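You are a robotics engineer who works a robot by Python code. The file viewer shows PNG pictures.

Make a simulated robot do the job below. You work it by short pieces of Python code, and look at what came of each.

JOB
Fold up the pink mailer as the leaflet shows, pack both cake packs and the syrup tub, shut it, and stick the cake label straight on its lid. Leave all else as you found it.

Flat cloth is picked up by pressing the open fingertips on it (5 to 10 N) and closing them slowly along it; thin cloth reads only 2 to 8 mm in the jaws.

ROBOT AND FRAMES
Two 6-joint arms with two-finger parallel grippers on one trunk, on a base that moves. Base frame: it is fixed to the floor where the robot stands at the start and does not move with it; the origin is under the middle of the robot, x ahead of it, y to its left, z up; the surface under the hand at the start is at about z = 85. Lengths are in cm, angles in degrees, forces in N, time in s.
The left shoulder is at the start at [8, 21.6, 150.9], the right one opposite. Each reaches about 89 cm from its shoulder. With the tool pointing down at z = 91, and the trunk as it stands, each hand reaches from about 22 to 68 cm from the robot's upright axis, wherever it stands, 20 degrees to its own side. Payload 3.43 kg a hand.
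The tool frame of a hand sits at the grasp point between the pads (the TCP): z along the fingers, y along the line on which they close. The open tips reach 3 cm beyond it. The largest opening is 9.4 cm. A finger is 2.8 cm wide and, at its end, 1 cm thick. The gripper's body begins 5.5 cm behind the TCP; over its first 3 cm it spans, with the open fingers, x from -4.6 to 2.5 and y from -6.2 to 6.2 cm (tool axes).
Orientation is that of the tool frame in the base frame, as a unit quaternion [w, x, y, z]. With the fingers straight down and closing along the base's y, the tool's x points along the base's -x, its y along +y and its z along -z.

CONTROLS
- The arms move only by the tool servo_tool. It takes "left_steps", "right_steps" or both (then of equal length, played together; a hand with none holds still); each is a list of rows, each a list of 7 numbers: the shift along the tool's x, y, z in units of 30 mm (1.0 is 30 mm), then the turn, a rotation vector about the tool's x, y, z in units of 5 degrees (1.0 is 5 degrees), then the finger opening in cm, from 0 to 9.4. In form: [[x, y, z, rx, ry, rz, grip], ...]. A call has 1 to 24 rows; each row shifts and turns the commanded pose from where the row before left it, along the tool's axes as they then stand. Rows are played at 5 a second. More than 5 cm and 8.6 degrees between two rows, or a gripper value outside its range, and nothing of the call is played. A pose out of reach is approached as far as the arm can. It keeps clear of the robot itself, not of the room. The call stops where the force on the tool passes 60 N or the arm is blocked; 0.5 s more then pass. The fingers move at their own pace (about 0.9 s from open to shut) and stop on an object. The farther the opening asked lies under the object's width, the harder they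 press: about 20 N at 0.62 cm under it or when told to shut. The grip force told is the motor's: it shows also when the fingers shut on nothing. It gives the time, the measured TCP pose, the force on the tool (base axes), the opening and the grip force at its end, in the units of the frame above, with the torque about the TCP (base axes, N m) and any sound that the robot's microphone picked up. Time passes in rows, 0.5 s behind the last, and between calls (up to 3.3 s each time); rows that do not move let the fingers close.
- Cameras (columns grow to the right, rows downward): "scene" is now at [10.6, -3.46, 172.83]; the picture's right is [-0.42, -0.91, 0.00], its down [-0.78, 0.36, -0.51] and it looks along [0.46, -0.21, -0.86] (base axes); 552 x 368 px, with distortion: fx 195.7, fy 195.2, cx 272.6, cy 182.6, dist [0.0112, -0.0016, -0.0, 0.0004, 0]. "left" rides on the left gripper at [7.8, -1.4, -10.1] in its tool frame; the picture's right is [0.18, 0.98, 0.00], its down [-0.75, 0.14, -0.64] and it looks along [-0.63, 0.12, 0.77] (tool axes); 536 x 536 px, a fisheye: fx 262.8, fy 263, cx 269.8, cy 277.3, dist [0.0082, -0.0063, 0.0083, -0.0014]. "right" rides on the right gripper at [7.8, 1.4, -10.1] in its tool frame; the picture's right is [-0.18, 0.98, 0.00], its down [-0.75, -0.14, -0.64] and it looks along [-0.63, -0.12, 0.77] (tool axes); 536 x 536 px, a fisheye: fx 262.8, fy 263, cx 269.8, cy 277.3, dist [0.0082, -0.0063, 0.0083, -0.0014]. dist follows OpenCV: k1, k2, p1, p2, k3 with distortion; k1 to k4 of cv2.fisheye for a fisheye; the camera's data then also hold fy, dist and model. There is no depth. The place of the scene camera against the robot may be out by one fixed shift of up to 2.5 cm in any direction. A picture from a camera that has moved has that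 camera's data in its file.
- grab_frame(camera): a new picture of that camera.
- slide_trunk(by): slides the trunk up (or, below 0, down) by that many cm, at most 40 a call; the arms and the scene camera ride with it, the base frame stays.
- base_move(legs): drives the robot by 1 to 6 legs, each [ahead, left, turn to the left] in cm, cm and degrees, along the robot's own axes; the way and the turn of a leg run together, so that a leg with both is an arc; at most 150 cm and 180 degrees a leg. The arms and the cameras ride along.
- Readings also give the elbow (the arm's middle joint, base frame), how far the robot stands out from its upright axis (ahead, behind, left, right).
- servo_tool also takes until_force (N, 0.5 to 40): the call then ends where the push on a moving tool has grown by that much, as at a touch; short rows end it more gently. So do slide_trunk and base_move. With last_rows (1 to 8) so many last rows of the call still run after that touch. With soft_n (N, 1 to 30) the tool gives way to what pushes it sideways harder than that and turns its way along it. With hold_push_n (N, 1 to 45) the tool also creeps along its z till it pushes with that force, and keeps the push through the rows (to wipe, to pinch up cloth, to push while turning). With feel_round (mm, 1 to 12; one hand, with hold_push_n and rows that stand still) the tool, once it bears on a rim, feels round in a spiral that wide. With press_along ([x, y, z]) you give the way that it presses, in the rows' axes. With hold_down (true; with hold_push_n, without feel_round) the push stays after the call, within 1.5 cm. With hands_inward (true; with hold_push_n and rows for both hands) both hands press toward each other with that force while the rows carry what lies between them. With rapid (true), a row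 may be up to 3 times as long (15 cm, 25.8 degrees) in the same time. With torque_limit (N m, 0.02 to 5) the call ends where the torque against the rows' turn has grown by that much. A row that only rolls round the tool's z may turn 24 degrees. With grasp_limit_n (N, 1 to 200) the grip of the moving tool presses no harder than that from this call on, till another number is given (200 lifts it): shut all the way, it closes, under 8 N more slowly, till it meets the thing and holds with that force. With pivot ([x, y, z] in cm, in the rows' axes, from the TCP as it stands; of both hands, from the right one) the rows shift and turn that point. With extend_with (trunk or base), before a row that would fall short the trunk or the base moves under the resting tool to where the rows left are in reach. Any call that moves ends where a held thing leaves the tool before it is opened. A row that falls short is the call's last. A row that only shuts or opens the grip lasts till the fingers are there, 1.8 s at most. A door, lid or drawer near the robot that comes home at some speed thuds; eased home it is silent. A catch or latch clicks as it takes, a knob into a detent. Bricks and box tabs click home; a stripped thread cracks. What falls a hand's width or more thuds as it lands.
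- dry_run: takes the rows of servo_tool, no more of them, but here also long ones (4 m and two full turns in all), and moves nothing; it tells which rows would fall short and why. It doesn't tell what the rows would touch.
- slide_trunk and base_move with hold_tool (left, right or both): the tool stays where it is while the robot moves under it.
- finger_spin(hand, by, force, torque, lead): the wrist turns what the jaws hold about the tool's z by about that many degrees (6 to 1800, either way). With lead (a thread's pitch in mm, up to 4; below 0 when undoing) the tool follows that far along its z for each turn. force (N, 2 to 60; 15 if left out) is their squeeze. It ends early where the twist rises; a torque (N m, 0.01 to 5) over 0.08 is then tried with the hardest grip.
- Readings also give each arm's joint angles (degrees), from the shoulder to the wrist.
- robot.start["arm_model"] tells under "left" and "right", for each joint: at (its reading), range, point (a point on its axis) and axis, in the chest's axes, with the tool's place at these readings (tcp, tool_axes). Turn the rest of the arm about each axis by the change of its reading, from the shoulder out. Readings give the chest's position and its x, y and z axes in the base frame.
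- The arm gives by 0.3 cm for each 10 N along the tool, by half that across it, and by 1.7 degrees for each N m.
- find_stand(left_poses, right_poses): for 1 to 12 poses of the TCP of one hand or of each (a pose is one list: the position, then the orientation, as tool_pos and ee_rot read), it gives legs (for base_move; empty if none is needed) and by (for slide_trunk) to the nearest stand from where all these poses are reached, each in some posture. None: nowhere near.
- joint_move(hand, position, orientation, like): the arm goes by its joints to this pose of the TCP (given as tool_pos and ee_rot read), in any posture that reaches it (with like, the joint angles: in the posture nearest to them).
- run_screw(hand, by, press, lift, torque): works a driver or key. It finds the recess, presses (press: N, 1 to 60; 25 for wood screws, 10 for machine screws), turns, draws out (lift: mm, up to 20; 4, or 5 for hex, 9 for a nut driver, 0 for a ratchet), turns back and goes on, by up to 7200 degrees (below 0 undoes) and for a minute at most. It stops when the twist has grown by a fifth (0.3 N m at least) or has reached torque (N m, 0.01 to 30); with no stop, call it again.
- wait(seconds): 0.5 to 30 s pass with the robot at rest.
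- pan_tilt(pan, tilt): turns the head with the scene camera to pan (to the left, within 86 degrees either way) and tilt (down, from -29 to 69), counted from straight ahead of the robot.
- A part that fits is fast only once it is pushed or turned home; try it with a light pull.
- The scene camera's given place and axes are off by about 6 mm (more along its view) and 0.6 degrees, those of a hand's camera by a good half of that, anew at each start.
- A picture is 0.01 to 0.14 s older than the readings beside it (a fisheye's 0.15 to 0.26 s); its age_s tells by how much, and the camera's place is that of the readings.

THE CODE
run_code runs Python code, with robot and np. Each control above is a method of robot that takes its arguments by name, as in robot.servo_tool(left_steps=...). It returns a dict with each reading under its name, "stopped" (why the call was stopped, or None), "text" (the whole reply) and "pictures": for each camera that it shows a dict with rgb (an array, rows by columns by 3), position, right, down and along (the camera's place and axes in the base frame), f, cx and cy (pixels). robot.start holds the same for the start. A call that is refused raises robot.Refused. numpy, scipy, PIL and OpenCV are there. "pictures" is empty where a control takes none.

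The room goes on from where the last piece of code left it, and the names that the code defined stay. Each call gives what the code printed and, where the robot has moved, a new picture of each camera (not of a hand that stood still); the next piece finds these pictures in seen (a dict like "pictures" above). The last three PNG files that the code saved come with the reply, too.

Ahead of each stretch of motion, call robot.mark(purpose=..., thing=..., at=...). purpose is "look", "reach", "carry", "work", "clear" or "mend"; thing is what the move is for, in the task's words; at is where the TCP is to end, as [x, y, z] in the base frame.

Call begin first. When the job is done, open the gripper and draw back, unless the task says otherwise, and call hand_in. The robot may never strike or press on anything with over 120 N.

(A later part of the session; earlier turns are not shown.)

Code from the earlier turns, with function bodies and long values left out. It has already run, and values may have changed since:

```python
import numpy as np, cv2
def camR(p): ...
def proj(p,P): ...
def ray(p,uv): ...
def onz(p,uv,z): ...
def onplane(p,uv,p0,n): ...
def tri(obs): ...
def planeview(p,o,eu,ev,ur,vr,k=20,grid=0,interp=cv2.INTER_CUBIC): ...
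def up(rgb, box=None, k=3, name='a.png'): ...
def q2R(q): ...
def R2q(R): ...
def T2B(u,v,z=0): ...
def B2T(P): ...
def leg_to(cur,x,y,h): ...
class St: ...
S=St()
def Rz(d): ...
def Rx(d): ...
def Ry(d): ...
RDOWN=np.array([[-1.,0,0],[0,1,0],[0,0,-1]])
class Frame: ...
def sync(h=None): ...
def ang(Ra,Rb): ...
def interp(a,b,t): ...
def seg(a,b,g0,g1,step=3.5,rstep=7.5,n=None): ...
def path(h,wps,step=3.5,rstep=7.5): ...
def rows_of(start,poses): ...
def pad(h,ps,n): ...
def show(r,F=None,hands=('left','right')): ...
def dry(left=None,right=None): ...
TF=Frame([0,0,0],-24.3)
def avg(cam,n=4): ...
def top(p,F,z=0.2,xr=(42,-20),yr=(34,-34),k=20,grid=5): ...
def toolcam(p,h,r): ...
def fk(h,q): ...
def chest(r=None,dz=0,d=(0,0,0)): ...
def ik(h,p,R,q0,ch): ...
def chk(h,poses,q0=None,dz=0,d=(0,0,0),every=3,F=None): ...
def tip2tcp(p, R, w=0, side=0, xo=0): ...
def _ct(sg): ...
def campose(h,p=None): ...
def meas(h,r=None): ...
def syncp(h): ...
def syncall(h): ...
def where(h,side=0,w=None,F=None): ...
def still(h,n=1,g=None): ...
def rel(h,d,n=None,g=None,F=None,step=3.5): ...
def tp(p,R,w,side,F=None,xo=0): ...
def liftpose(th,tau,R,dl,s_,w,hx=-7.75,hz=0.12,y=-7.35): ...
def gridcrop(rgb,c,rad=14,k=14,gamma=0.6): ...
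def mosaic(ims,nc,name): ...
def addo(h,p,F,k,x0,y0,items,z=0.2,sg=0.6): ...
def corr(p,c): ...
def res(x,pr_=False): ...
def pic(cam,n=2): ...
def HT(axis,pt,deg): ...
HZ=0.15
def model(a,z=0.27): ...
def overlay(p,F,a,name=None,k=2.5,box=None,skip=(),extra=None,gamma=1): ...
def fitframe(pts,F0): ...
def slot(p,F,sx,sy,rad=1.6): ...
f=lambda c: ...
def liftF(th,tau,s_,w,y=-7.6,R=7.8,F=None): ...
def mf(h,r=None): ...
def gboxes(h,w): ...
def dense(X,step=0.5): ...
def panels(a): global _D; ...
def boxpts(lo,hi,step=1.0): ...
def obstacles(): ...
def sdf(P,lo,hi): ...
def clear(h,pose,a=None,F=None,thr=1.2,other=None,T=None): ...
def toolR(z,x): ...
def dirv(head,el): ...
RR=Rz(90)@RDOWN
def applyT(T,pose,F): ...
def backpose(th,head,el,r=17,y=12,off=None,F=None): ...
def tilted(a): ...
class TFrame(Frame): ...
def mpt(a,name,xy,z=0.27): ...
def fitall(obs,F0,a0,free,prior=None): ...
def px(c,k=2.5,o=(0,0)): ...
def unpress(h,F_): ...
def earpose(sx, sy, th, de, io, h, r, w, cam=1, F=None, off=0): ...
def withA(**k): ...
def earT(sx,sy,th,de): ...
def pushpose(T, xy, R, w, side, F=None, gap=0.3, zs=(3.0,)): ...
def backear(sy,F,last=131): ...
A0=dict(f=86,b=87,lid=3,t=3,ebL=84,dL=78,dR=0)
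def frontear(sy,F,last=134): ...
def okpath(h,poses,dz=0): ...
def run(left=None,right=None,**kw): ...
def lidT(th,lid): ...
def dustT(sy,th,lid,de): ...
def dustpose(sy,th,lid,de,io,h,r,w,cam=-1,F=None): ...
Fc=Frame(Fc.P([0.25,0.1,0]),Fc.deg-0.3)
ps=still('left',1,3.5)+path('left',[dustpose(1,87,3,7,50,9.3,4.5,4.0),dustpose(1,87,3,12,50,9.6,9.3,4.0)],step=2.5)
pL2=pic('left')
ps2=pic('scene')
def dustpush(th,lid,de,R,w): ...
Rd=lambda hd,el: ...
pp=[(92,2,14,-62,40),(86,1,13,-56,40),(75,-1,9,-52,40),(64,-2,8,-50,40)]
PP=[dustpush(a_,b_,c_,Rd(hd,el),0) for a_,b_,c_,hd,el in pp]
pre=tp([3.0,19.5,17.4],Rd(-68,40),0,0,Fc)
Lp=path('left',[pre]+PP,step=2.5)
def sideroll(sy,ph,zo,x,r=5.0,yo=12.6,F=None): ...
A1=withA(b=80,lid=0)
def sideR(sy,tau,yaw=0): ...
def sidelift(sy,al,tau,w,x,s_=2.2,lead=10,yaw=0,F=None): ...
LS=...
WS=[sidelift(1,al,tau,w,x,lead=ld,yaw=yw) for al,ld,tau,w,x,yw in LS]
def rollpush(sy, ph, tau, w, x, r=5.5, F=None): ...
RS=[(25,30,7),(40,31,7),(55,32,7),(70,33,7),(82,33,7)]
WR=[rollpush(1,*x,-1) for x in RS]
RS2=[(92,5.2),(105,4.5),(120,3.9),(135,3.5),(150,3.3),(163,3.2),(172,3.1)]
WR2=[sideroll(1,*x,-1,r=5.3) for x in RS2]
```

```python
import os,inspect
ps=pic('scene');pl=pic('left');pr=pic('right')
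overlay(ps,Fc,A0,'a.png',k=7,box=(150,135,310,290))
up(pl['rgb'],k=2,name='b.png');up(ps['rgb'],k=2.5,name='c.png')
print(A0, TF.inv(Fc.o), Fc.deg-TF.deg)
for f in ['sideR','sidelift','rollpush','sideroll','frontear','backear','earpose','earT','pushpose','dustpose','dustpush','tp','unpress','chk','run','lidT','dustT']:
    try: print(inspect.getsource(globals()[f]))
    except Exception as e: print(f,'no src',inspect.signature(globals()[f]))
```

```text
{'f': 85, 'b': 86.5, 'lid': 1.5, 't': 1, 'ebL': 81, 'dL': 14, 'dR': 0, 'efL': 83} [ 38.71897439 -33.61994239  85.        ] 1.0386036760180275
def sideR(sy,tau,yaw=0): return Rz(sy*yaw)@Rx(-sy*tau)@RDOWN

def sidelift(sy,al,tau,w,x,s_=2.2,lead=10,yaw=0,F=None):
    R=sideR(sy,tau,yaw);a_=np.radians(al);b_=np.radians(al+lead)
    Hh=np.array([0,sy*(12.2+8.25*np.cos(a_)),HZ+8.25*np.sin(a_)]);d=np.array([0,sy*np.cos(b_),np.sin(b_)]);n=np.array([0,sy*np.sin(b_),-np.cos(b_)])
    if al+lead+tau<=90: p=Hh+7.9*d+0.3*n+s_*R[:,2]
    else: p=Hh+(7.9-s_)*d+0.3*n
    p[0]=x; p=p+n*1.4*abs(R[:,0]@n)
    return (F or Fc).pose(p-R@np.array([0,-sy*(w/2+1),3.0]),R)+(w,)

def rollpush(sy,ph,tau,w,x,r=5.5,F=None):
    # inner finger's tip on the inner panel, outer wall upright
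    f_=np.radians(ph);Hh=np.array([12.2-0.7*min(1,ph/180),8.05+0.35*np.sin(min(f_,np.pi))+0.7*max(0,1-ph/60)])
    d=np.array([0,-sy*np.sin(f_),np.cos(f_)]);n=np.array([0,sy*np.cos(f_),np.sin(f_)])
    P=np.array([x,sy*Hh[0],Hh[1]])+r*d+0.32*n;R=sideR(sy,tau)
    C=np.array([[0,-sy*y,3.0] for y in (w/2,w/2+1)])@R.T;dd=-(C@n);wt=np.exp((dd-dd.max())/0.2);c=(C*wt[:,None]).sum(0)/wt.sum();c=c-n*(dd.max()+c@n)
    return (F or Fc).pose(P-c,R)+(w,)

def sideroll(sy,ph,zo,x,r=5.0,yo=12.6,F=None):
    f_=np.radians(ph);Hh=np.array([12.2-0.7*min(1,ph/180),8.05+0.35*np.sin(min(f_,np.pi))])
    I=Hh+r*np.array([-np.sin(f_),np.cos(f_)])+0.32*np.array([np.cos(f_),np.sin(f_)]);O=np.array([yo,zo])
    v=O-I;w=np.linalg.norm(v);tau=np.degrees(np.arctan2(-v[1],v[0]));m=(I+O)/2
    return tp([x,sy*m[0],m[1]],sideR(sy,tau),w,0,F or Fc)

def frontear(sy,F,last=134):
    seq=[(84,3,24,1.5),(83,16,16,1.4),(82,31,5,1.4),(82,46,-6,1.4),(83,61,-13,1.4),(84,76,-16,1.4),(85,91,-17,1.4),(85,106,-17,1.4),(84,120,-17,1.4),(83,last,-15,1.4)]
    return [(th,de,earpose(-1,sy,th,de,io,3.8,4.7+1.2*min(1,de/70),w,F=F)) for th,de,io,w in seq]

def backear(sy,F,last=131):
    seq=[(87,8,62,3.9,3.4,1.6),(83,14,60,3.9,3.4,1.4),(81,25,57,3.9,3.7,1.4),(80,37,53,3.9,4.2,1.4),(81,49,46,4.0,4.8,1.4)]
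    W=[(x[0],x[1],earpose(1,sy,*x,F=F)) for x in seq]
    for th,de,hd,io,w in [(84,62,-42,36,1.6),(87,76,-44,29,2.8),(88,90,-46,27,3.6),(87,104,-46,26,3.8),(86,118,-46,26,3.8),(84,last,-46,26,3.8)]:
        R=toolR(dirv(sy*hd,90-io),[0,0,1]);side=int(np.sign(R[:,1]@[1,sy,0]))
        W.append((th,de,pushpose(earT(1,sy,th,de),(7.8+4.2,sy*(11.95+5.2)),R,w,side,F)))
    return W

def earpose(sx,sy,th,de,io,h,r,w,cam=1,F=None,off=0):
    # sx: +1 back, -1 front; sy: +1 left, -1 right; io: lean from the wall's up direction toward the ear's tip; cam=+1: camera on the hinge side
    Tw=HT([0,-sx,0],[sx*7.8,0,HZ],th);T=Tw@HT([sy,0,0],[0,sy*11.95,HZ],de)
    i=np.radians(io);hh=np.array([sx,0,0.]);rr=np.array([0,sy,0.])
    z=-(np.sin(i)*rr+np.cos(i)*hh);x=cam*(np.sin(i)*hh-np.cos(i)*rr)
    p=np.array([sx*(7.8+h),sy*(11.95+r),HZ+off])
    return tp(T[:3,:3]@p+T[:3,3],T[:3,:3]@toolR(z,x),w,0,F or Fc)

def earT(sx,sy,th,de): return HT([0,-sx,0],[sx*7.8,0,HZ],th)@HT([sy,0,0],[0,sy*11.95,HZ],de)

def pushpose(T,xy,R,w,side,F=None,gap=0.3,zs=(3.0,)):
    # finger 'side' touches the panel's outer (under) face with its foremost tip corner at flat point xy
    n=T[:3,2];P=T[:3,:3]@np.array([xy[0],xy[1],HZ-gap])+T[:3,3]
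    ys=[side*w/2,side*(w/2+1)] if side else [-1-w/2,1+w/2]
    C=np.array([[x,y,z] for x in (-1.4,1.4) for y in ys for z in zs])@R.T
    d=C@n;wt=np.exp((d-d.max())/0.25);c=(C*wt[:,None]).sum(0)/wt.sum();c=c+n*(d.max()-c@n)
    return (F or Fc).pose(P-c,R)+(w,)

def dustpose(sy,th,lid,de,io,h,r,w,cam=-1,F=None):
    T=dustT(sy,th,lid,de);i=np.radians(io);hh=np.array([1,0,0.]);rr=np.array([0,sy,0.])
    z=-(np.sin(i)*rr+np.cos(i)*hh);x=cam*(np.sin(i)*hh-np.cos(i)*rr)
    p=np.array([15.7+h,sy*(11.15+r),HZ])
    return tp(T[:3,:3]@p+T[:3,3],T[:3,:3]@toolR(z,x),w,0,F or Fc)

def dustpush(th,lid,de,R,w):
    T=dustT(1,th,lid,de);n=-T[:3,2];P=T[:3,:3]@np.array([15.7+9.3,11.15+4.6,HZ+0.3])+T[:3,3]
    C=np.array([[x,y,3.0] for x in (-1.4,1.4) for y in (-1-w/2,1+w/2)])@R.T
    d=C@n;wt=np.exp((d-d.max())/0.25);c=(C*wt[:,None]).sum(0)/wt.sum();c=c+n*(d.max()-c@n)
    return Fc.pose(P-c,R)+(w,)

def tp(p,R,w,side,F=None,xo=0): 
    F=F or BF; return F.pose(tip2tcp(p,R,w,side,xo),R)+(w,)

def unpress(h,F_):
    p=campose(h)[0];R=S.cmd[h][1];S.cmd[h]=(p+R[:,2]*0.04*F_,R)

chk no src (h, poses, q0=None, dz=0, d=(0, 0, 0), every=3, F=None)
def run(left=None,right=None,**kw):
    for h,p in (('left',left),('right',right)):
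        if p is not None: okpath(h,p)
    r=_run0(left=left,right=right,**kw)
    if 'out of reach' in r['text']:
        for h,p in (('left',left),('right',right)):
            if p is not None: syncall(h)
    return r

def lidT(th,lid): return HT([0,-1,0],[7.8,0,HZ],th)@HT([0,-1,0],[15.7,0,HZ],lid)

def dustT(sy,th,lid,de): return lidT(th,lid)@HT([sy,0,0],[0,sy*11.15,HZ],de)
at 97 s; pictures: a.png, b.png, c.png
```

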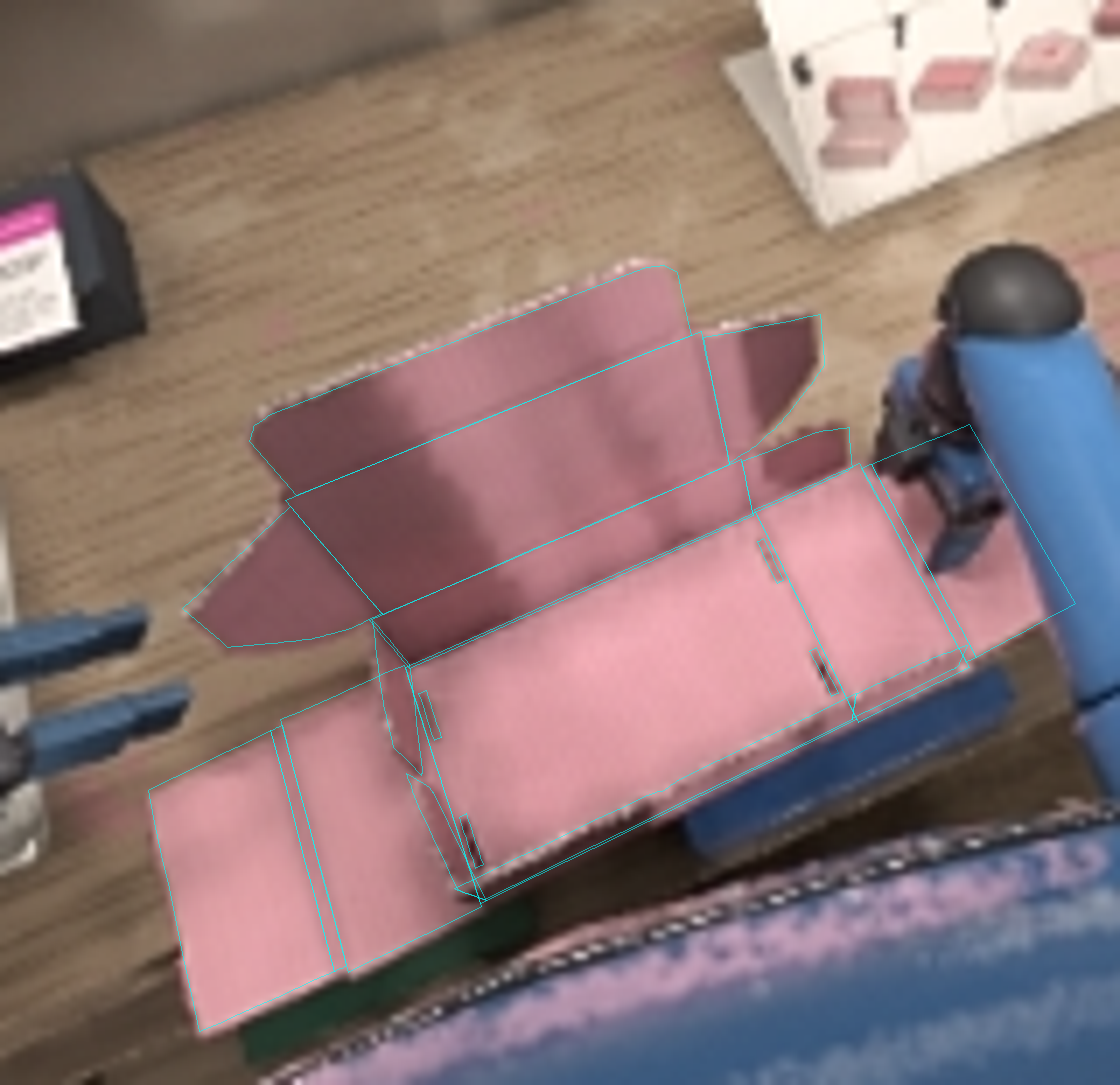

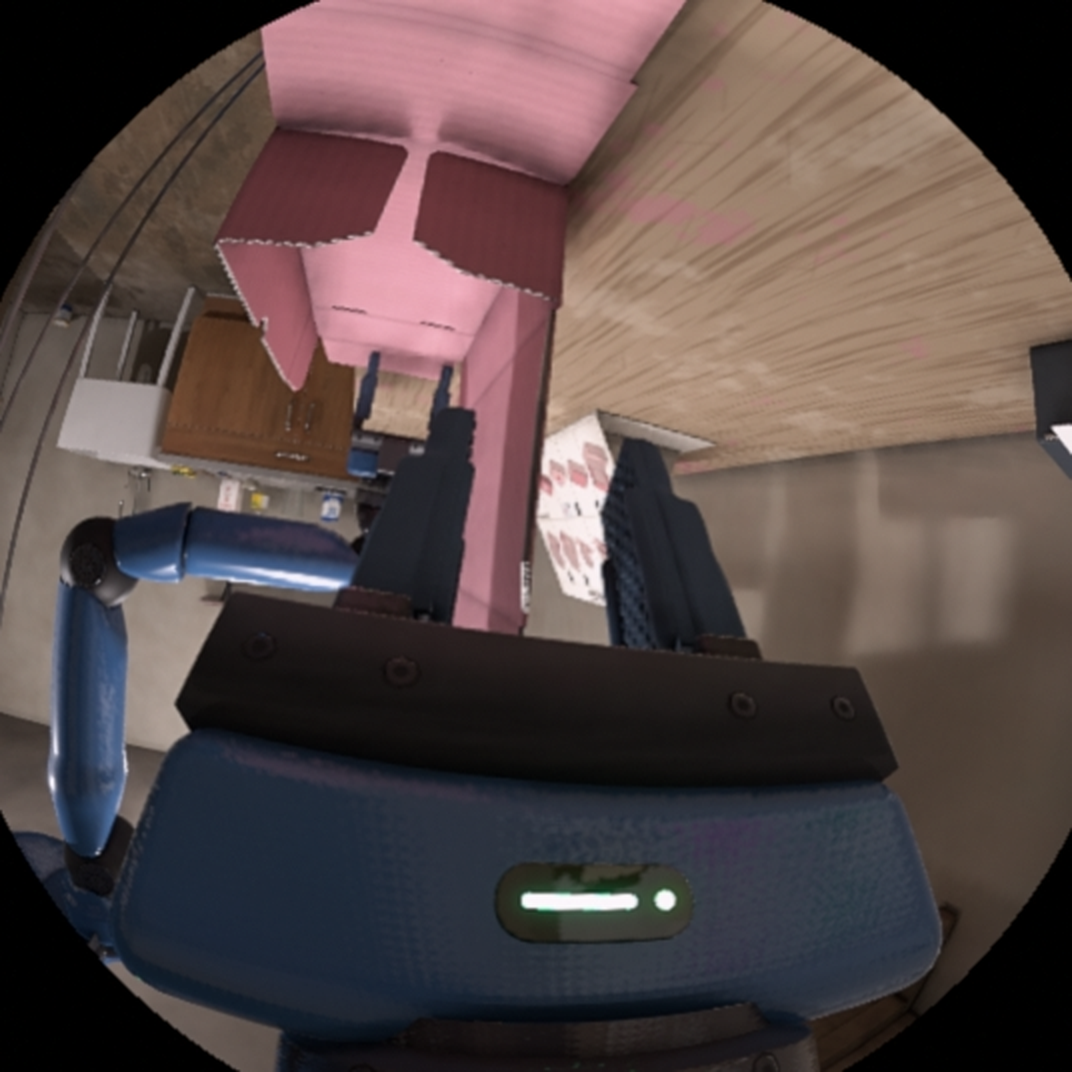

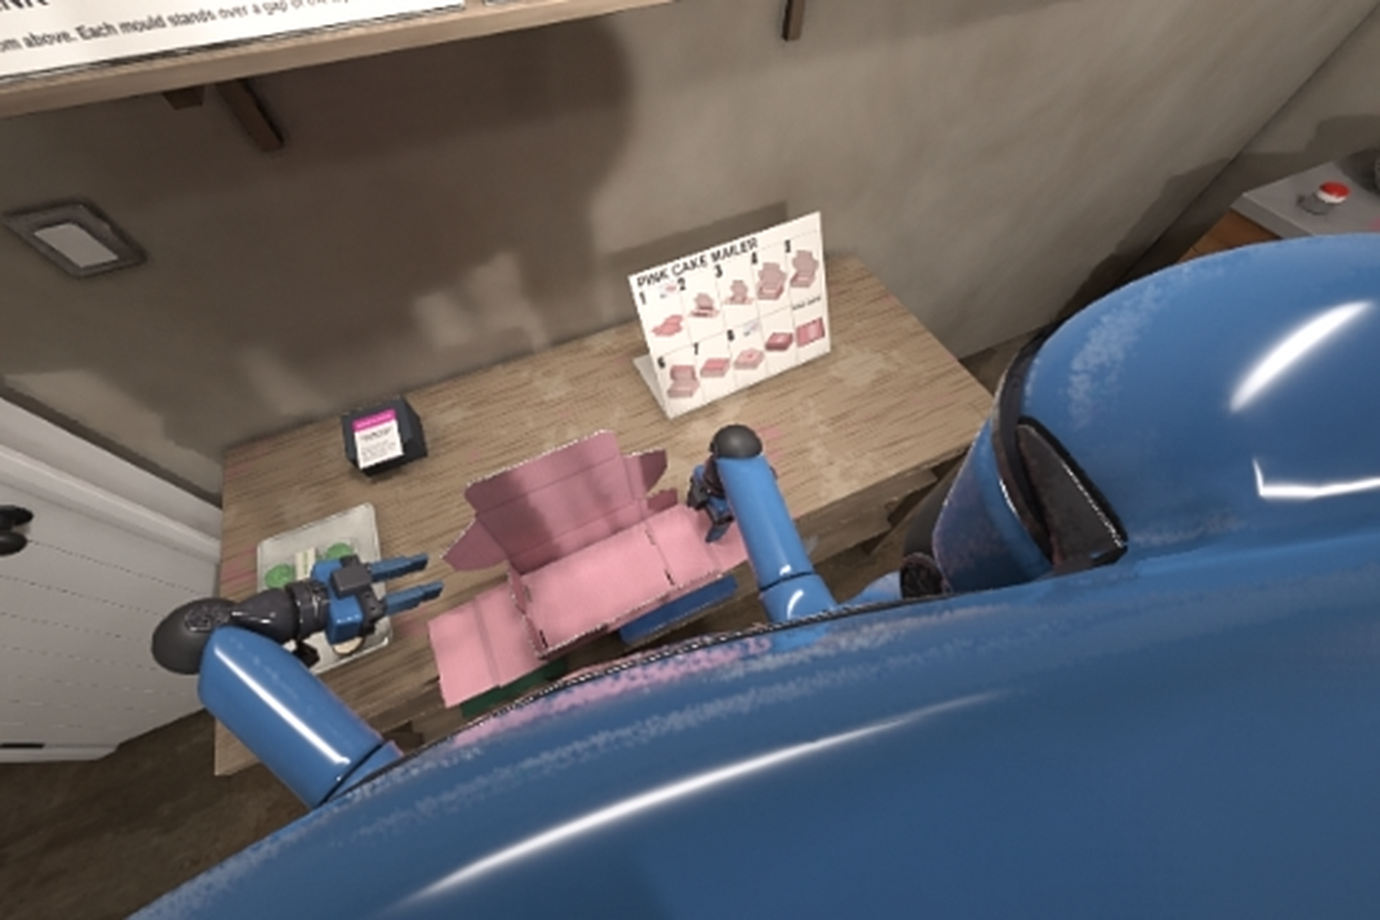

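```python
def desc(ps,F=None,every=1):
    F=F or Fc
    for i,p in enumerate(ps):
        if i%every==0 or i==len(ps)-1: print(i,'tip',F.inv(p[0]+3*p[1][:,2]).round(1),'z',(F.R.T@p[1][:,2]).round(2),'x',(F.R.T@p[1][:,0]).round(2),'w',round(p[2],1))
for nm in ('WS','WR','WR2'):
    v=globals()[nm];print(nm,len(v),type(v[0]),len(v[0]))
    for x in v:
        ps=x if isinstance(x[0],np.ndarray) else x[-1]
        print('  ',[y for y in x if not isinstance(y,(tuple,np.ndarray))],'tip',Fc.inv(ps[0]+3*ps[1][:,2]).round(1),'z',(Fc.R.T@ps[1][:,2]).round(2),'w',round(ps[2],1))
for h in ('left','right'): desc([S.cmd[h]+(S.grip[h],)]); desc([campose(h)+(0,)]); print(S.r[h+'_joint angles'])
```

```text
WS 10 <class 'tuple'> 3
   [0] tip [-6.2 27.6 -4.5] z [ 0.27 -0.58 -0.77] w 0
   [0] tip [-6.2 27.8 -2.5] z [ 0.27 -0.58 -0.77] w 0
   [0] tip [-6.2 27.5  0.7] z [ 0.27 -0.58 -0.77] w 0
   [0] tip [-5.8 26.6  3.8] z [ 0.27 -0.58 -0.77] w 0
   [0] tip [-4.8 25.3  6.5] z [ 0.24 -0.57 -0.79] w 0
   [2] tip [-4.1 24.3  8.3] z [ 0.2  -0.54 -0.82] w 2
   [4] tip [-3.2 22.7 10. ] z [ 0.15 -0.51 -0.85] w 4
   [6] tip [-2.2 21.1 11. ] z [ 0.1  -0.49 -0.87] w 6
   [7] tip [-1.5 18.7 11.6] z [ 0.06 -0.5  -0.87] w 7
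   [7] tip [-1.2 15.7 11.8] z [ 0.03 -0.5  -0.87] w 7
WR 5 <class 'tuple'> 3
   [7] tip [-1.  13.9 11.5] z [-0.   -0.5  -0.87] w 7
   [7] tip [-1.  12.5 10.7] z [ 0.   -0.52 -0.86] w 7
   [7] tip [-1.  11.1  9.7] z [-0.   -0.53 -0.85] w 7
   [7] tip [-1.  10.   8.6] z [ 0.   -0.54 -0.84] w 7
   [7] tip [-1.   9.5  7.6] z [ 0.   -0.54 -0.84] w 7
WR2 7 <class 'tuple'> 3
   [np.float64(6.921895941364907)] tip [-1.   9.6  6.9] z [-0.   -0.48 -0.88] w 6.9
   [np.float64(6.6415292171069975)] tip [-1.   9.6  5.9] z [-0.   -0.43 -0.9 ] w 6.6
   [np.float64(5.989457095622493)] tip [-1.   9.8  4.9] z [-0.   -0.35 -0.94] w 6.0
   [np.float64(5.062413870108185)] tip [-1.  10.2  4.1] z [-0.   -0.25 -0.97] w 5.1
   [np.float64(3.941674588377319)] tip [-1.  10.6  3.5] z [ 0.   -0.13 -0.99] w 3.9
   [np.float64(2.8895642507265107)] tip [-1.  11.2  3.2] z [-0.    0.01 -1.  ] w 2.9
   [np.float64(2.1332816806055095)] tip [-1.  11.5  3. ] z [-0.   0.1 -1. ] w 2.1
0 tip [ 6.1 20.2 17.6] z [ 0.16 -0.75 -0.64] x [-0.13  0.63 -0.77] w 4.0
0 tip [ 6.1 20.2 17.6] z [ 0.15 -0.75 -0.64] x [-0.14  0.63 -0.76] w 0
[27.4, -0.9, 0.0, 107.0, 52.5, -111.5, -86.0]
0 tip [  2.7 -22.    0.6] z [ 0.    0.21 -0.98] x [-0.02 -0.98 -0.21] w 7
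0 tip [  2.8 -22.    0.4] z [ 0.    0.2  -0.98] x [-0.01 -0.98 -0.2 ] w 0
[9.5, -4.2, 0.0, 94.0, 11.3, -91.9, -100.0]
at 97 s; pictures: none, as the robot has not moved
```

```python
RL=Rz(-90)@RDOWN
def leanR(hd,el,roll=0):
    # tool pointing along heading hd, el below level; camera beneath, then rolled about its own axis
    return toolR(dirv(hd,el),[0,0,-1])@Rz(roll)
holdL=tp([0.3,3,0.55],Rx(-12)@RL,5.5,0,Fc)
Lh=path('left',[tp([-0.5,15,14],Rx(-35)@RL,5.5,0,Fc),tp([0,7.5,10],Rx(-20)@RL,5.5,0,Fc),tp([0.3,4,4],Rx(-12)@RL,5.5,0,Fc),tp([0.3,3,0.9],Rx(-12)@RL,5.5,0,Fc)])
for i,p in enumerate(Lh): print(i,clear('left',p,A0,Fc,1.5))
chk('left',Lh)
BE=[]
for th,de,hd,el,roll,h,r in [(86.5,-8,98,50,0,3.4,5.8),(89,2,98,50,0,3.4,5.8),(92,16,98,50,0,3.4,5.7),(92,32,96,51,0,3.4,5.6),(92,48,92,53,0,3.4,5.5),(91,64,86,55,0,3.4,5.5),(89,80,78,57,0,3.4,5.5),(87,96,70,59,0,3.4,5.5),(85,110,62,60,0,3.4,5.5),(84,123,55,61,0,3.4,5.5),(83,134,50,62,0,3.4,5.5)]:
    p=pushpose(earT(1,-1,th,de),(7.8+h,-(11.95+r)),leanR(hd,el,roll),0,0,Fc);BE.append((th,de,p))
    print(de,Fc.inv(p[0]+3*p[1][:,2]).round(1),clear('right',p,withA(b=th,ebR=max(de,0)),Fc,1.5,other=holdL))
chk('right',[x[2] for x in BE])
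```

```text
0 ['dL:f+ -0.1']
1 ['dL:f+u 0.9']
2 []
3 ['dL:body 0.9']
4 ['dL:body2 0.6']
5 ['dL:body2 1.1']
6 ['dL:body2 1.3']
7 []
8 []
9 ['table:f- 0.6', 'base:f+ 0.3', 'lid:body2 1.5']
0 [  23.   -4.  111.   48. -112.  -88.] e0.00 mg3 dq5 elb [-28.  23.  27.] wr [ 2. 35. 33.] 
3 [   4.  -11.  117.   31. -106.  -84.] e0.00 mg9 dq8 elb [-32.  22.  27.] wr [-0. 24. 33.] 
6 [-17.  -8. 110.  17. -97. -69.] e0.00 mg18 dq4 elb [-30.  23.  27.] wr [ 0. 13. 30.] 
9 [-26.  -5.  95.  11. -85. -63.] e0.00 mg30 dq7 elb [-28.  22.  27.] wr [ 0.  8. 24.] 
-8 [ 10.2 -17.7   3.3] ['ebR:f+u 0.4']
2 [  9.1 -18.3   2.9] ['ebR:f+u -0.1']
16 [  7.6 -18.4   2.7] ['ebR:f+ 0.2', 'oR:f- 1.5']
32 [  6.1 -17.8   2.6] ['ebR:f+ 0.2', 'oR:f- 1.4']
48 [  4.8 -16.9   2.6] ['ebR:f+ 0.2', 'oR:f+ 1.4']
64 [  3.8 -15.9   2.7] ['ebR:f+ 0.2', 'dR:body 0.7']
80 [  3.1 -14.6   2.9] ['ebR:f+ 0.2', 'dR:body -0.2']
96 [  2.8 -13.1   3.1] ['ebR:f+ 0.2', 'dR:body -0.2']
110 [  2.7 -11.7   3.3] ['ebR:f+ 0.2', 'dR:body 0.5']
123 [  2.8 -10.3   3.4] ['ebR:f+ 0.2', 'dR:body 1.0']
134 [ 3.1 -9.2  3.4] ['ebR:f- 0.2', 'dR:body 1.2']
0 [  15.   15.   67.   36.  -99. -114.] e0.00 mg16 dq27 elb [-17. -24.  30.] wr [ 12. -33.  21.] BAD
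3 [  17.    7.   77.   36. -100. -113.] e0.00 mg15 dq5 elb [-22. -23.  28.] wr [  8. -33.  21.] 
6 [ 11.  -7.  95.  33. -89. -91.] e0.00 mg26 dq10 elb [-30. -20.  27.] wr [  0. -27.  23.] 
9 [ -3. -15. 105.  24. -73. -57.] e0.00 mg42 dq12 elb [-35. -21.  28.] wr [ -4. -20.  24.] 
10 [ -7. -15. 106.  20. -70. -47.] e0.00 mg41 dq10 elb [-36. -21.  28.] wr [ -4. -18.  24.]
at 97 s; pictures: none, as the robot has not moved
```

```python
holdL=tp([0.0,3,0.55],Rx(-12)@RL,5,0,Fc)
Lh=path('left',[tp([2,19.5,16.5],Rz(-5)@Rx(-44)@RL,5,0,Fc),tp([-1.8,13,12.5],Rz(4)@Rx(-32)@RL,5,0,Fc),tp([-1.2,7.5,9],Rz(4)@Rx(-20)@RL,5,0,Fc),tp([-0.4,4,4],Rx(-12)@RL,5,0,Fc),tp([0,3,0.9],Rx(-12)@RL,5,0,Fc)])
for i,p in enumerate(Lh): print(i,clear('left',p,A0,Fc,1.5))
chk('left',Lh)
BE=[]
for th,de,hd,el,roll,h,r in [(86.5,-10,100,48,0,3.4,5.8),(89,2,100,48,0,3.4,5.8),(92,16,96,48,0,3.4,5.7),(92,32,86,48,0,3.4,5.6),(92,48,74,50,0,3.4,5.5),(91,64,62,53,0,3.4,5.5),(89,80,52,56,0,3.4,5.5),(87,96,45,59,0,3.4,5.5),(85,110,41,60,0,3.4,5.5),(84,123,38,61,0,3.4,5.5),(83,134,36,61,0,3.4,5.5)]:
    p=pushpose(earT(1,-1,th,de),(7.8+h,-(11.95+r)),leanR(hd,el,roll),0,0,Fc);BE.append((th,de,p))
    print(de,Fc.inv(p[0]+3*p[1][:,2]).round(1),clear('right',p,withA(b=th,ebR=max(de,0)),Fc,2,other=holdL))
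q=chk('right',[x[2] for x in BE])
FE=[]
for th,de,yaw,tau,h,r in [(85,-12,0,30,3.4,5.8),(88,2,0,30,3.4,5.8),(92,16,0,30,3.4,5.7),(92,32,0,30,3.4,5.6),(92,48,0,30,3.4,5.5),(91,64,0,30,3.4,5.5),(89,80,0,30,3.4,5.5),(87,96,0,30,3.4,5.5),(85,110,0,30,3.4,5.5),(84,123,0,30,3.4,5.5),(83,134,0,30,3.4,5.5)]:
    p=pushpose(earT(-1,-1,th,de),(-(7.8+h),-(11.95+r)),sideR(-1,tau,yaw),0,0,Fc);FE.append((th,de,p))
    print(de,Fc.inv(p[0]+3*p[1][:,2]).round(1),clear('right',p,withA(f=th,ebR=82,efR=max(de,0)),Fc,2,other=holdL))
q=chk('right',[x[2] for x in FE],q0=q)
```

```text
0 ['dL:f+ 1.4']
1 ['dL:f+ 0.8']
2 ['dL:f+ 1.4']
3 []
4 []
5 []
6 []
7 []
8 []
9 []
10 ['table:f- 0.6', 'base:f+ 0.3']
0 [  26.   -1.  107.   51. -115.  -90.] e0.00 mg0 dq4 elb [-26.  24.  27.] wr [ 3. 37. 33.] BAD
1 [  25.   -1.  108.   49. -118.  -93.] e0.00 mg-3 dq4 elb [-26.  24.  27.] wr [ 3. 37. 33.] BAD
2 [  23.   -1.  108.   46. -121.  -97.] e0.00 mg-6 dq4 elb [-26.  24.  27.] wr [ 3. 36. 33.] BAD
3 [  19.   -5.  113.   42. -116.  -94.] e0.00 mg-1 dq5 elb [-29.  23.  27.] wr [ 1. 32. 33.] BAD
6 [ -4. -14. 118.  26. -99. -76.] e0.00 mg16 dq11 elb [-34.  23.  28.] wr [-2. 21. 32.] 
9 [-25.  -7. 103.  11. -91. -63.] e0.00 mg24 dq7 elb [-29.  23.  27.] wr [-0.  9. 27.] 
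10 [-26.  -5.  96.  11. -85. -63.] e0.00 mg30 dq7 elb [-28.  22.  27.] wr [ 0.  8. 24.] 
-10 [ 10.4 -17.7   3.3] ['ebR:f+u 0.7']
2 [  9.1 -18.3   2.9] ['table:f+ 1.9', 'ebR:f+u 0.0', 'oR:f+ 1.7', 'rR:f+ 1.9']
16 [  7.5 -18.3   2.7] ['table:f+ 1.8', 'ebR:f+ 0.2', 'oR:f- 1.4', 'rR:f+ 1.5', 'iR:f+ 1.9']
32 [  5.9 -17.9   2.6] ['table:f+ 1.6', 'ebR:f+ 0.2', 'oR:f- 1.3', 'rR:f- 1.7']
48 [  4.5 -17.1   2.5] ['table:f+ 1.7', 'ebR:f+ 0.2', 'oR:f- 1.3']
64 [  3.3 -16.1   2.6] ['table:f+ 1.8', 'ebR:f+ 0.2', 'oR:f- 1.5']
80 [  2.6 -14.7   2.9] ['efR:body 2.0', 'ebR:f+ 0.2', 'oR:f- 1.8']
96 [  2.3 -13.2   3.1] ['ebR:f+ 0.2']
110 [  2.6 -11.9   3.3] ['ebR:f+ 0.2']
123 [  2.9 -10.7   3.4] ['ebR:f+ 0.2']
134 [ 3.4 -9.6  3.4] ['efR:cam 1.5', 'ebR:f+ 0.2']
0 [  15.   17.   63.   37.  -99. -117.] e0.00 mg16 dq31 elb [-16. -24.  30.] wr [ 13. -33.  21.] BAD
3 [  20.    3.   79.   40.  -96. -108.] e0.00 mg19 dq9 elb [-24. -23.  28.] wr [  5. -34.  20.] 
6 [ 10. -17. 104.  31. -72. -69.] e0.00 mg43 dq15 elb [-36. -19.  28.] wr [ -6. -25.  22.] 
9 [ -8. -19. 108.  16. -65. -35.] e0.00 mg39 dq8 elb [-37. -21.  28.] wr [ -6. -18.  24.] 
10 [-11. -18. 107.  14. -63. -29.] e0.00 mg40 dq6 elb [-37. -22.  28.] wr [ -6. -16.  24.] 
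-12 [-11.1 -17.1   3.7] ['efR:f+u 1.1']
2 [ -9.5 -17.9   3.4] ['efR:f+u 0.1']
16 [ -7.9 -18.1   3.2] ['efR:f+ 0.2']
32 [ -6.4 -17.7   3. ] ['efR:f+ 0.2']
48 [ -5.2 -16.7   2.9] ['efR:f+ 0.2']
64 [ -4.3 -15.5   3. ] ['efR:f+ 0.2']
80 [ -3.6 -14.1   3.1] ['efR:f+ 0.2']
96 [ -1.7 -12.6   3.3] ['efR:f+ 0.2', 'ebR:f- 0.8']
110 [ -1.5 -11.2   3.5] ['efR:f+ 0.2', 'ebR:f- 0.6']
123 [ -2.  -10.1   3.5] ['efR:f+ 0.2', 'ebR:f-u 1.2']
134 [-2.7 -9.2  3.5] ['efR:f+ 0.2', 'ebR:f-u 1.9']
0 [  23.  -24.  111.   28. -100.  -23.] e0.00 mg15 dq36 elb [-40. -16.  29.] wr [-11. -29.  24.] BAD
3 [ 20. -17. 105.  28. -99. -19.] e0.00 mg16 dq2 elb [-36. -18.  28.] wr [ -6. -29.  23.] 
6 [ 11. -14. 103.  29. -95. -11.] e0.00 mg20 dq3 elb [-35. -19.  28.] wr [ -4. -26.  23.] 
9 [  2. -12. 103.  30. -92.  -2.] e0.00 mg23 dq2 elb [-34. -20.  28.] wr [ -2. -22.  24.] 
10 [ -0. -14. 104.  30. -91.  -1.] e0.00 mg24 dq2 elb [-34. -20.  28.] wr [ -3. -21.  24.]
at 97 s; pictures: none, as the robot has not moved
```

```python
Lh=path('left',[tp([2,20.3,15.5],Rz(17)@Rx(-43)@RL,5,0,Fc),tp([-1.8,13,12.5],Rz(14)@Rx(-30)@RL,5,0,Fc),tp([-1.2,7.5,9],Rz(6)@Rx(-20)@RL,5,0,Fc),tp([-0.4,4,4],Rx(-12)@RL,5,0,Fc),tp([0,3,0.9],Rx(-12)@RL,5,0,Fc)])
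for i,p in enumerate(Lh): print(i,clear('left',p,A0,Fc,1.5))
chk('left',Lh)
sv=S.cmd['right'];unpress('right',26);print(Fc.inv(sv[0]),Fc.inv(S.cmd['right'][0]))
Rt=path('right',[tp([2.8,-22.4,2.5],Rx(14)@RR,4,0,Fc,),tp([5.5,-24,4],leanR(94,66),0,0,Fc,)+(3,),tp([10.5,-22.5,4.5],leanR(98,55),0,0,Fc)+(3,),BE[0][2]])
for i,p in enumerate(Rt): print(i,Fc.inv(p[0]+3*p[1][:,2]).round(1),clear('right',(p[0],p[1],max(0,7-1.8*i)),A0,Fc,1.5))
chk('right',Rt)
```

```text
0 []
1 []
2 []
3 []
4 []
5 []
6 []
7 []
8 []
9 ['table:f- 0.6', 'base:f+ 0.3']
0 [  27.   -5.  112.   49. -110.  -86.] e0.00 mg5 dq5 elb [-28.  23.  27.] wr [-0. 37. 33.] 
3 [  14.  -16.  121.   35. -102.  -79.] e0.00 mg13 dq7 elb [-35.  21.  28.] wr [-4. 28. 33.] 
6 [-14. -12. 115.  19. -95. -66.] e0.00 mg20 dq9 elb [-33.  24.  27.] wr [-2. 15. 31.] 
9 [-26.  -5.  96.  11. -85. -63.] e0.00 mg30 dq7 elb [-28.  22.  27.] wr [ 0.  8. 24.] 
[  2.71414902 -22.65492937   3.52      ] [  2.77560322 -22.39305771   2.35481751]
0 [  2.8 -22.4   2.5] []
1 [  3.7 -22.9   3. ] []
2 [  4.6 -23.5   3.5] []
3 [  5.5 -24.    4. ] []
4 [  7.2 -23.5   4.2] []
5 [  8.8 -23.    4.3] []
6 [ 10.5 -22.5   4.5] []
7 [ 10.4 -20.1   3.9] ['ebR:f+ 1.1']
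8 [ 10.4 -17.7   3.3] ['ebR:f+u 0.7']
0 [  12.   -4.   97.   14.  -96. -102.] e0.00 mg19 dq4 elb [-28. -21.  27.] wr [  3. -28.  25.] 
3 [  19.    4.   89.   22. -102. -111.] e0.00 mg13 dq3 elb [-24. -23.  28.] wr [  6. -34.  25.] 
6 [  19.   15.   70.   31. -102. -116.] e0.00 mg13 dq7 elb [-17. -25.  30.] wr [ 12. -36.  24.] 
8 [  15.   17.   63.   37.  -99. -117.] e0.00 mg16 dq4 elb [-16. -24.  30.] wr [ 13. -33.  21.]
at 97 s; pictures: none, as the robot has not moved
```

```python
robot.mark(purpose='reach',thing='pink mailer (floor to hold, right back ear to fold)',at=[float(x) for x in Lh[-1][0]])
r=run(left=Lh,right=Rt)
robot.mark(purpose='work',thing='pink mailer (hold floor down)',at=[float(x) for x in holdL[0]])
r=run(left=still('left',5),hold_push_n=22,hold_down=True)
print(where('left'),where('right'))
ps=pic('scene');pl=pic('left');pr=pic('right')
overlay(ps,Fc,A0,'a.png',k=7,box=(150,135,310,290));overlay(pl,Fc,A0,'b.png',k=2);overlay(pr,Fc,A0,'c.png',k=2)
```

```text
t 100.3 stopped: None
  left pos [-0.07  3.93  3.7 ] z [-0.01 -0.21 -0.98] y [ 1.   -0.   -0.01] F [ 0.5 -0.2  1.2] M [ 0.   -0.01  0.01] w 4.97 gf 0.1 err [-0.07  0.3  -0.13] 0.6 q [-25.5, -5.8, 0.0, 96.2, 10.9, -85.5, -63.7]
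  right pos [ 10.57 -19.53   5.4 ] z [-0.12  0.66 -0.74] y [-0.98 -0.17  0.01] F [0.3 0.1 0.4] M [ 0.01  0.01 -0.01] w 0.0 gf 14.7 err [-0.16  0.1  -0.08] 0.3 q [15.2, 15.8, 0.0, 64.3, 37.3, -99.7, -116.4]
  > left joints allow a turn about the tool's z of: [100.0, -230.0]
  > right joints allow a turn about the tool's z of: [280.0, -50.0]
t 101.5 stopped: None
  left pos [0.05 3.96 3.46] z [-0.   -0.2  -0.98] y [ 1. -0.  0.] F [-2.4  6.9 21.3] M [ 0.35 -0.05  0.06] w 4.91 gf 0.1 err [ 0.05  0.33 -0.37] 0.7 q [-26.0, -5.3, 0.0, 95.2, 10.2, -84.9, -63.3]
  > left joints allow a turn about the tool's z of: [100.0, -230.0]
[-0.06  3.33  0.57] [ 10.02 -17.64   3.16]
at 102 s; pictures: scene, right, left, a.png, b.png, c.png
```

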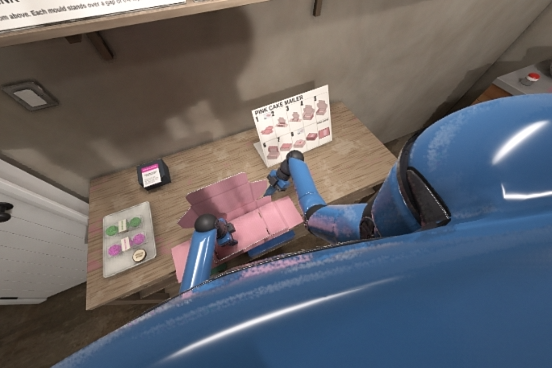

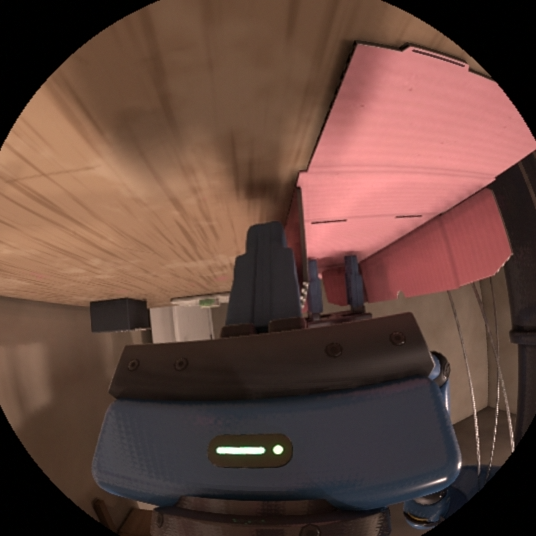

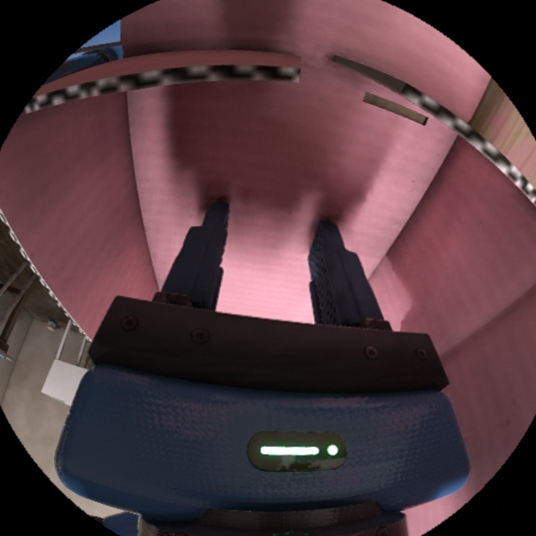

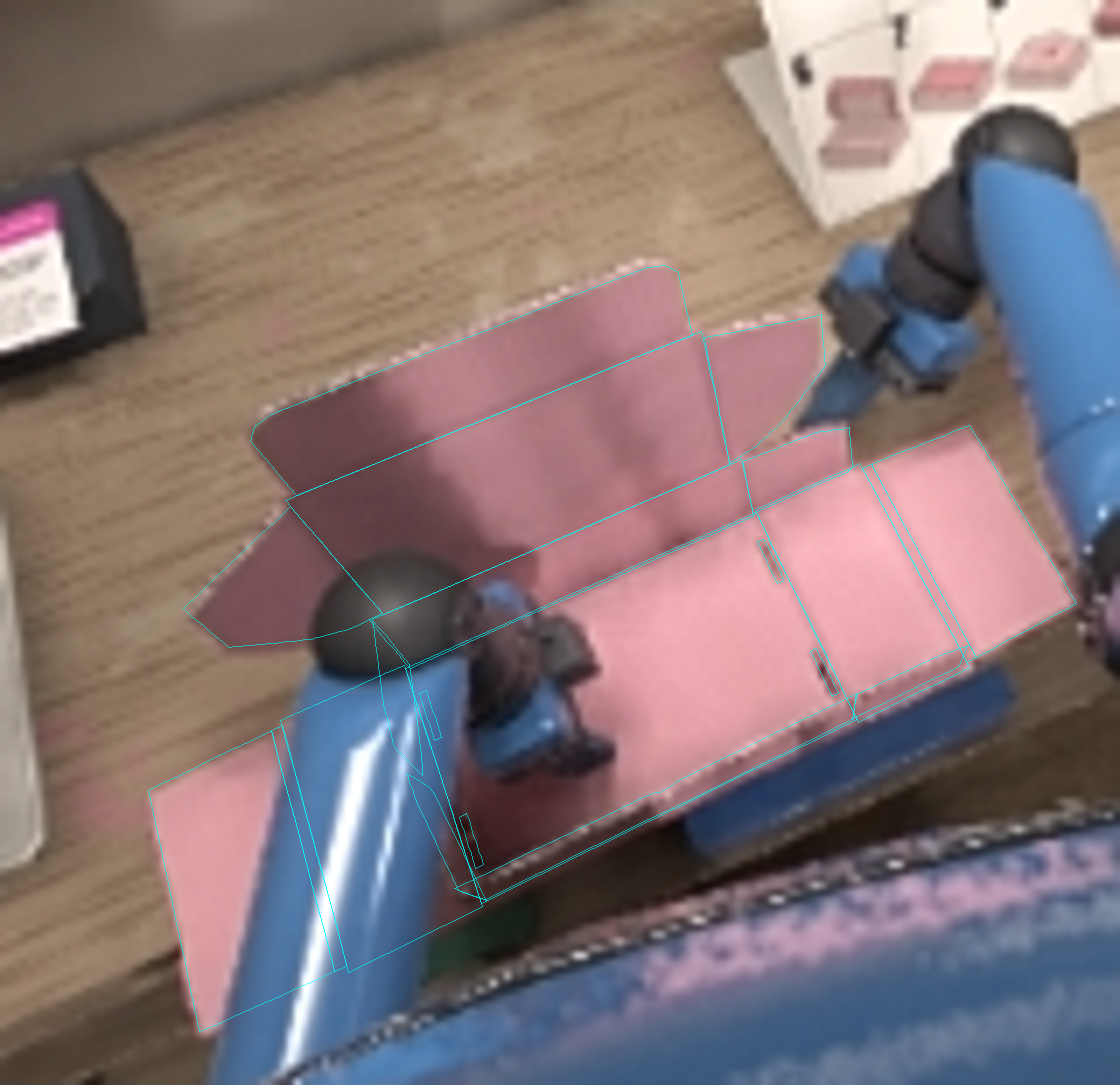

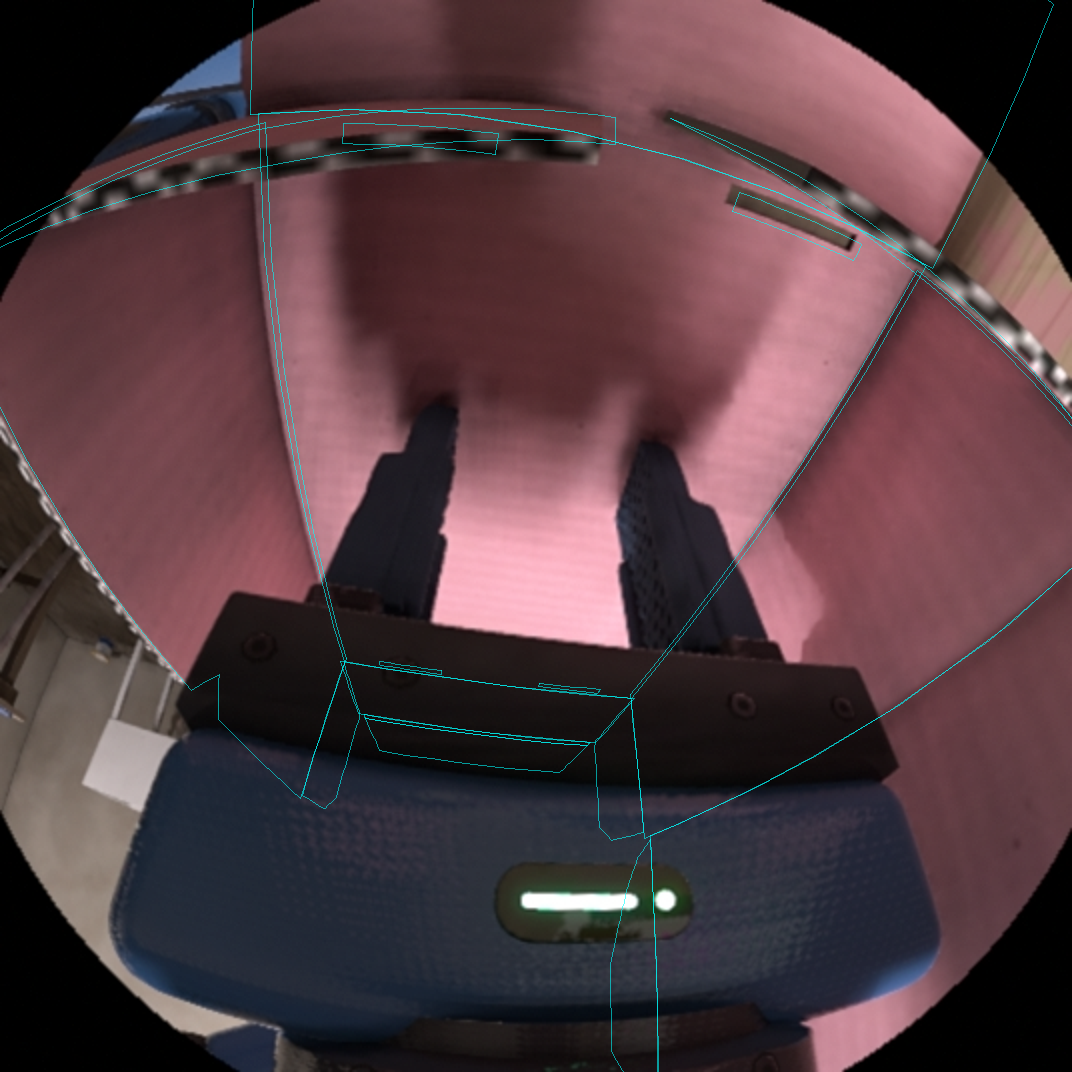

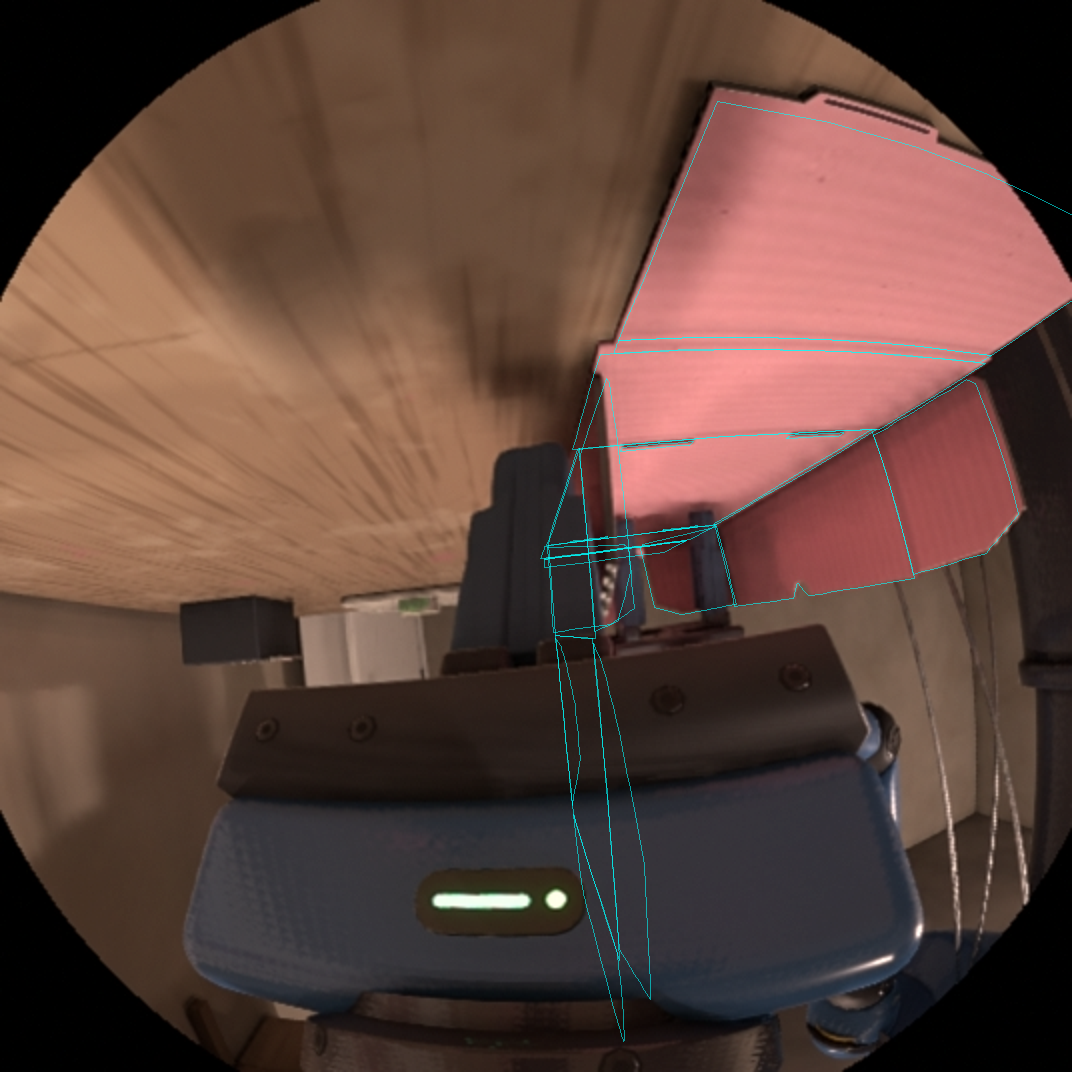

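```python
syncp('right')
P_=path('right',[x[2] for x in BE[1:]],step=2.5,rstep=7.5);print(len(P_))
robot.mark(purpose='work',thing='pink mailer (fold right back ear in)',at=[float(x) for x in P_[-1][0]])
r=run(right=P_+[P_[-1]],until_force=12)
print(where('right'),mf('left'))
ps=pic('scene');pr=pic('right')
a_=withA(ebR=132,b=84)
overlay(ps,Fc,a_,'a.png',k=7,box=(150,135,310,290));overlay(pr,Fc,a_,'c.png',k=2)
```

```text
15
t 108.6 stopped: None
  right pos [  2.3  -10.62   6.18] z [ 0.39  0.29 -0.88] y [-0.59  0.81  0.  ] F [ 0.7 -2.3  1.2] M [-0.02 -0.04 -0.02] w 0.0 gf 14.7 err [ 0.07 -0.16  0.2 ] 0.4 q [-11.1, -17.8, 0.0, 107.5, 13.9, -64.3, -29.6]
  > right joints allow a turn about the tool's z of: [200.0, -140.0]
[ 3.51 -9.73  3.55] [-1.26  6.97 19.3 ]
at 109 s; pictures: scene, right, a.png, c.png
```

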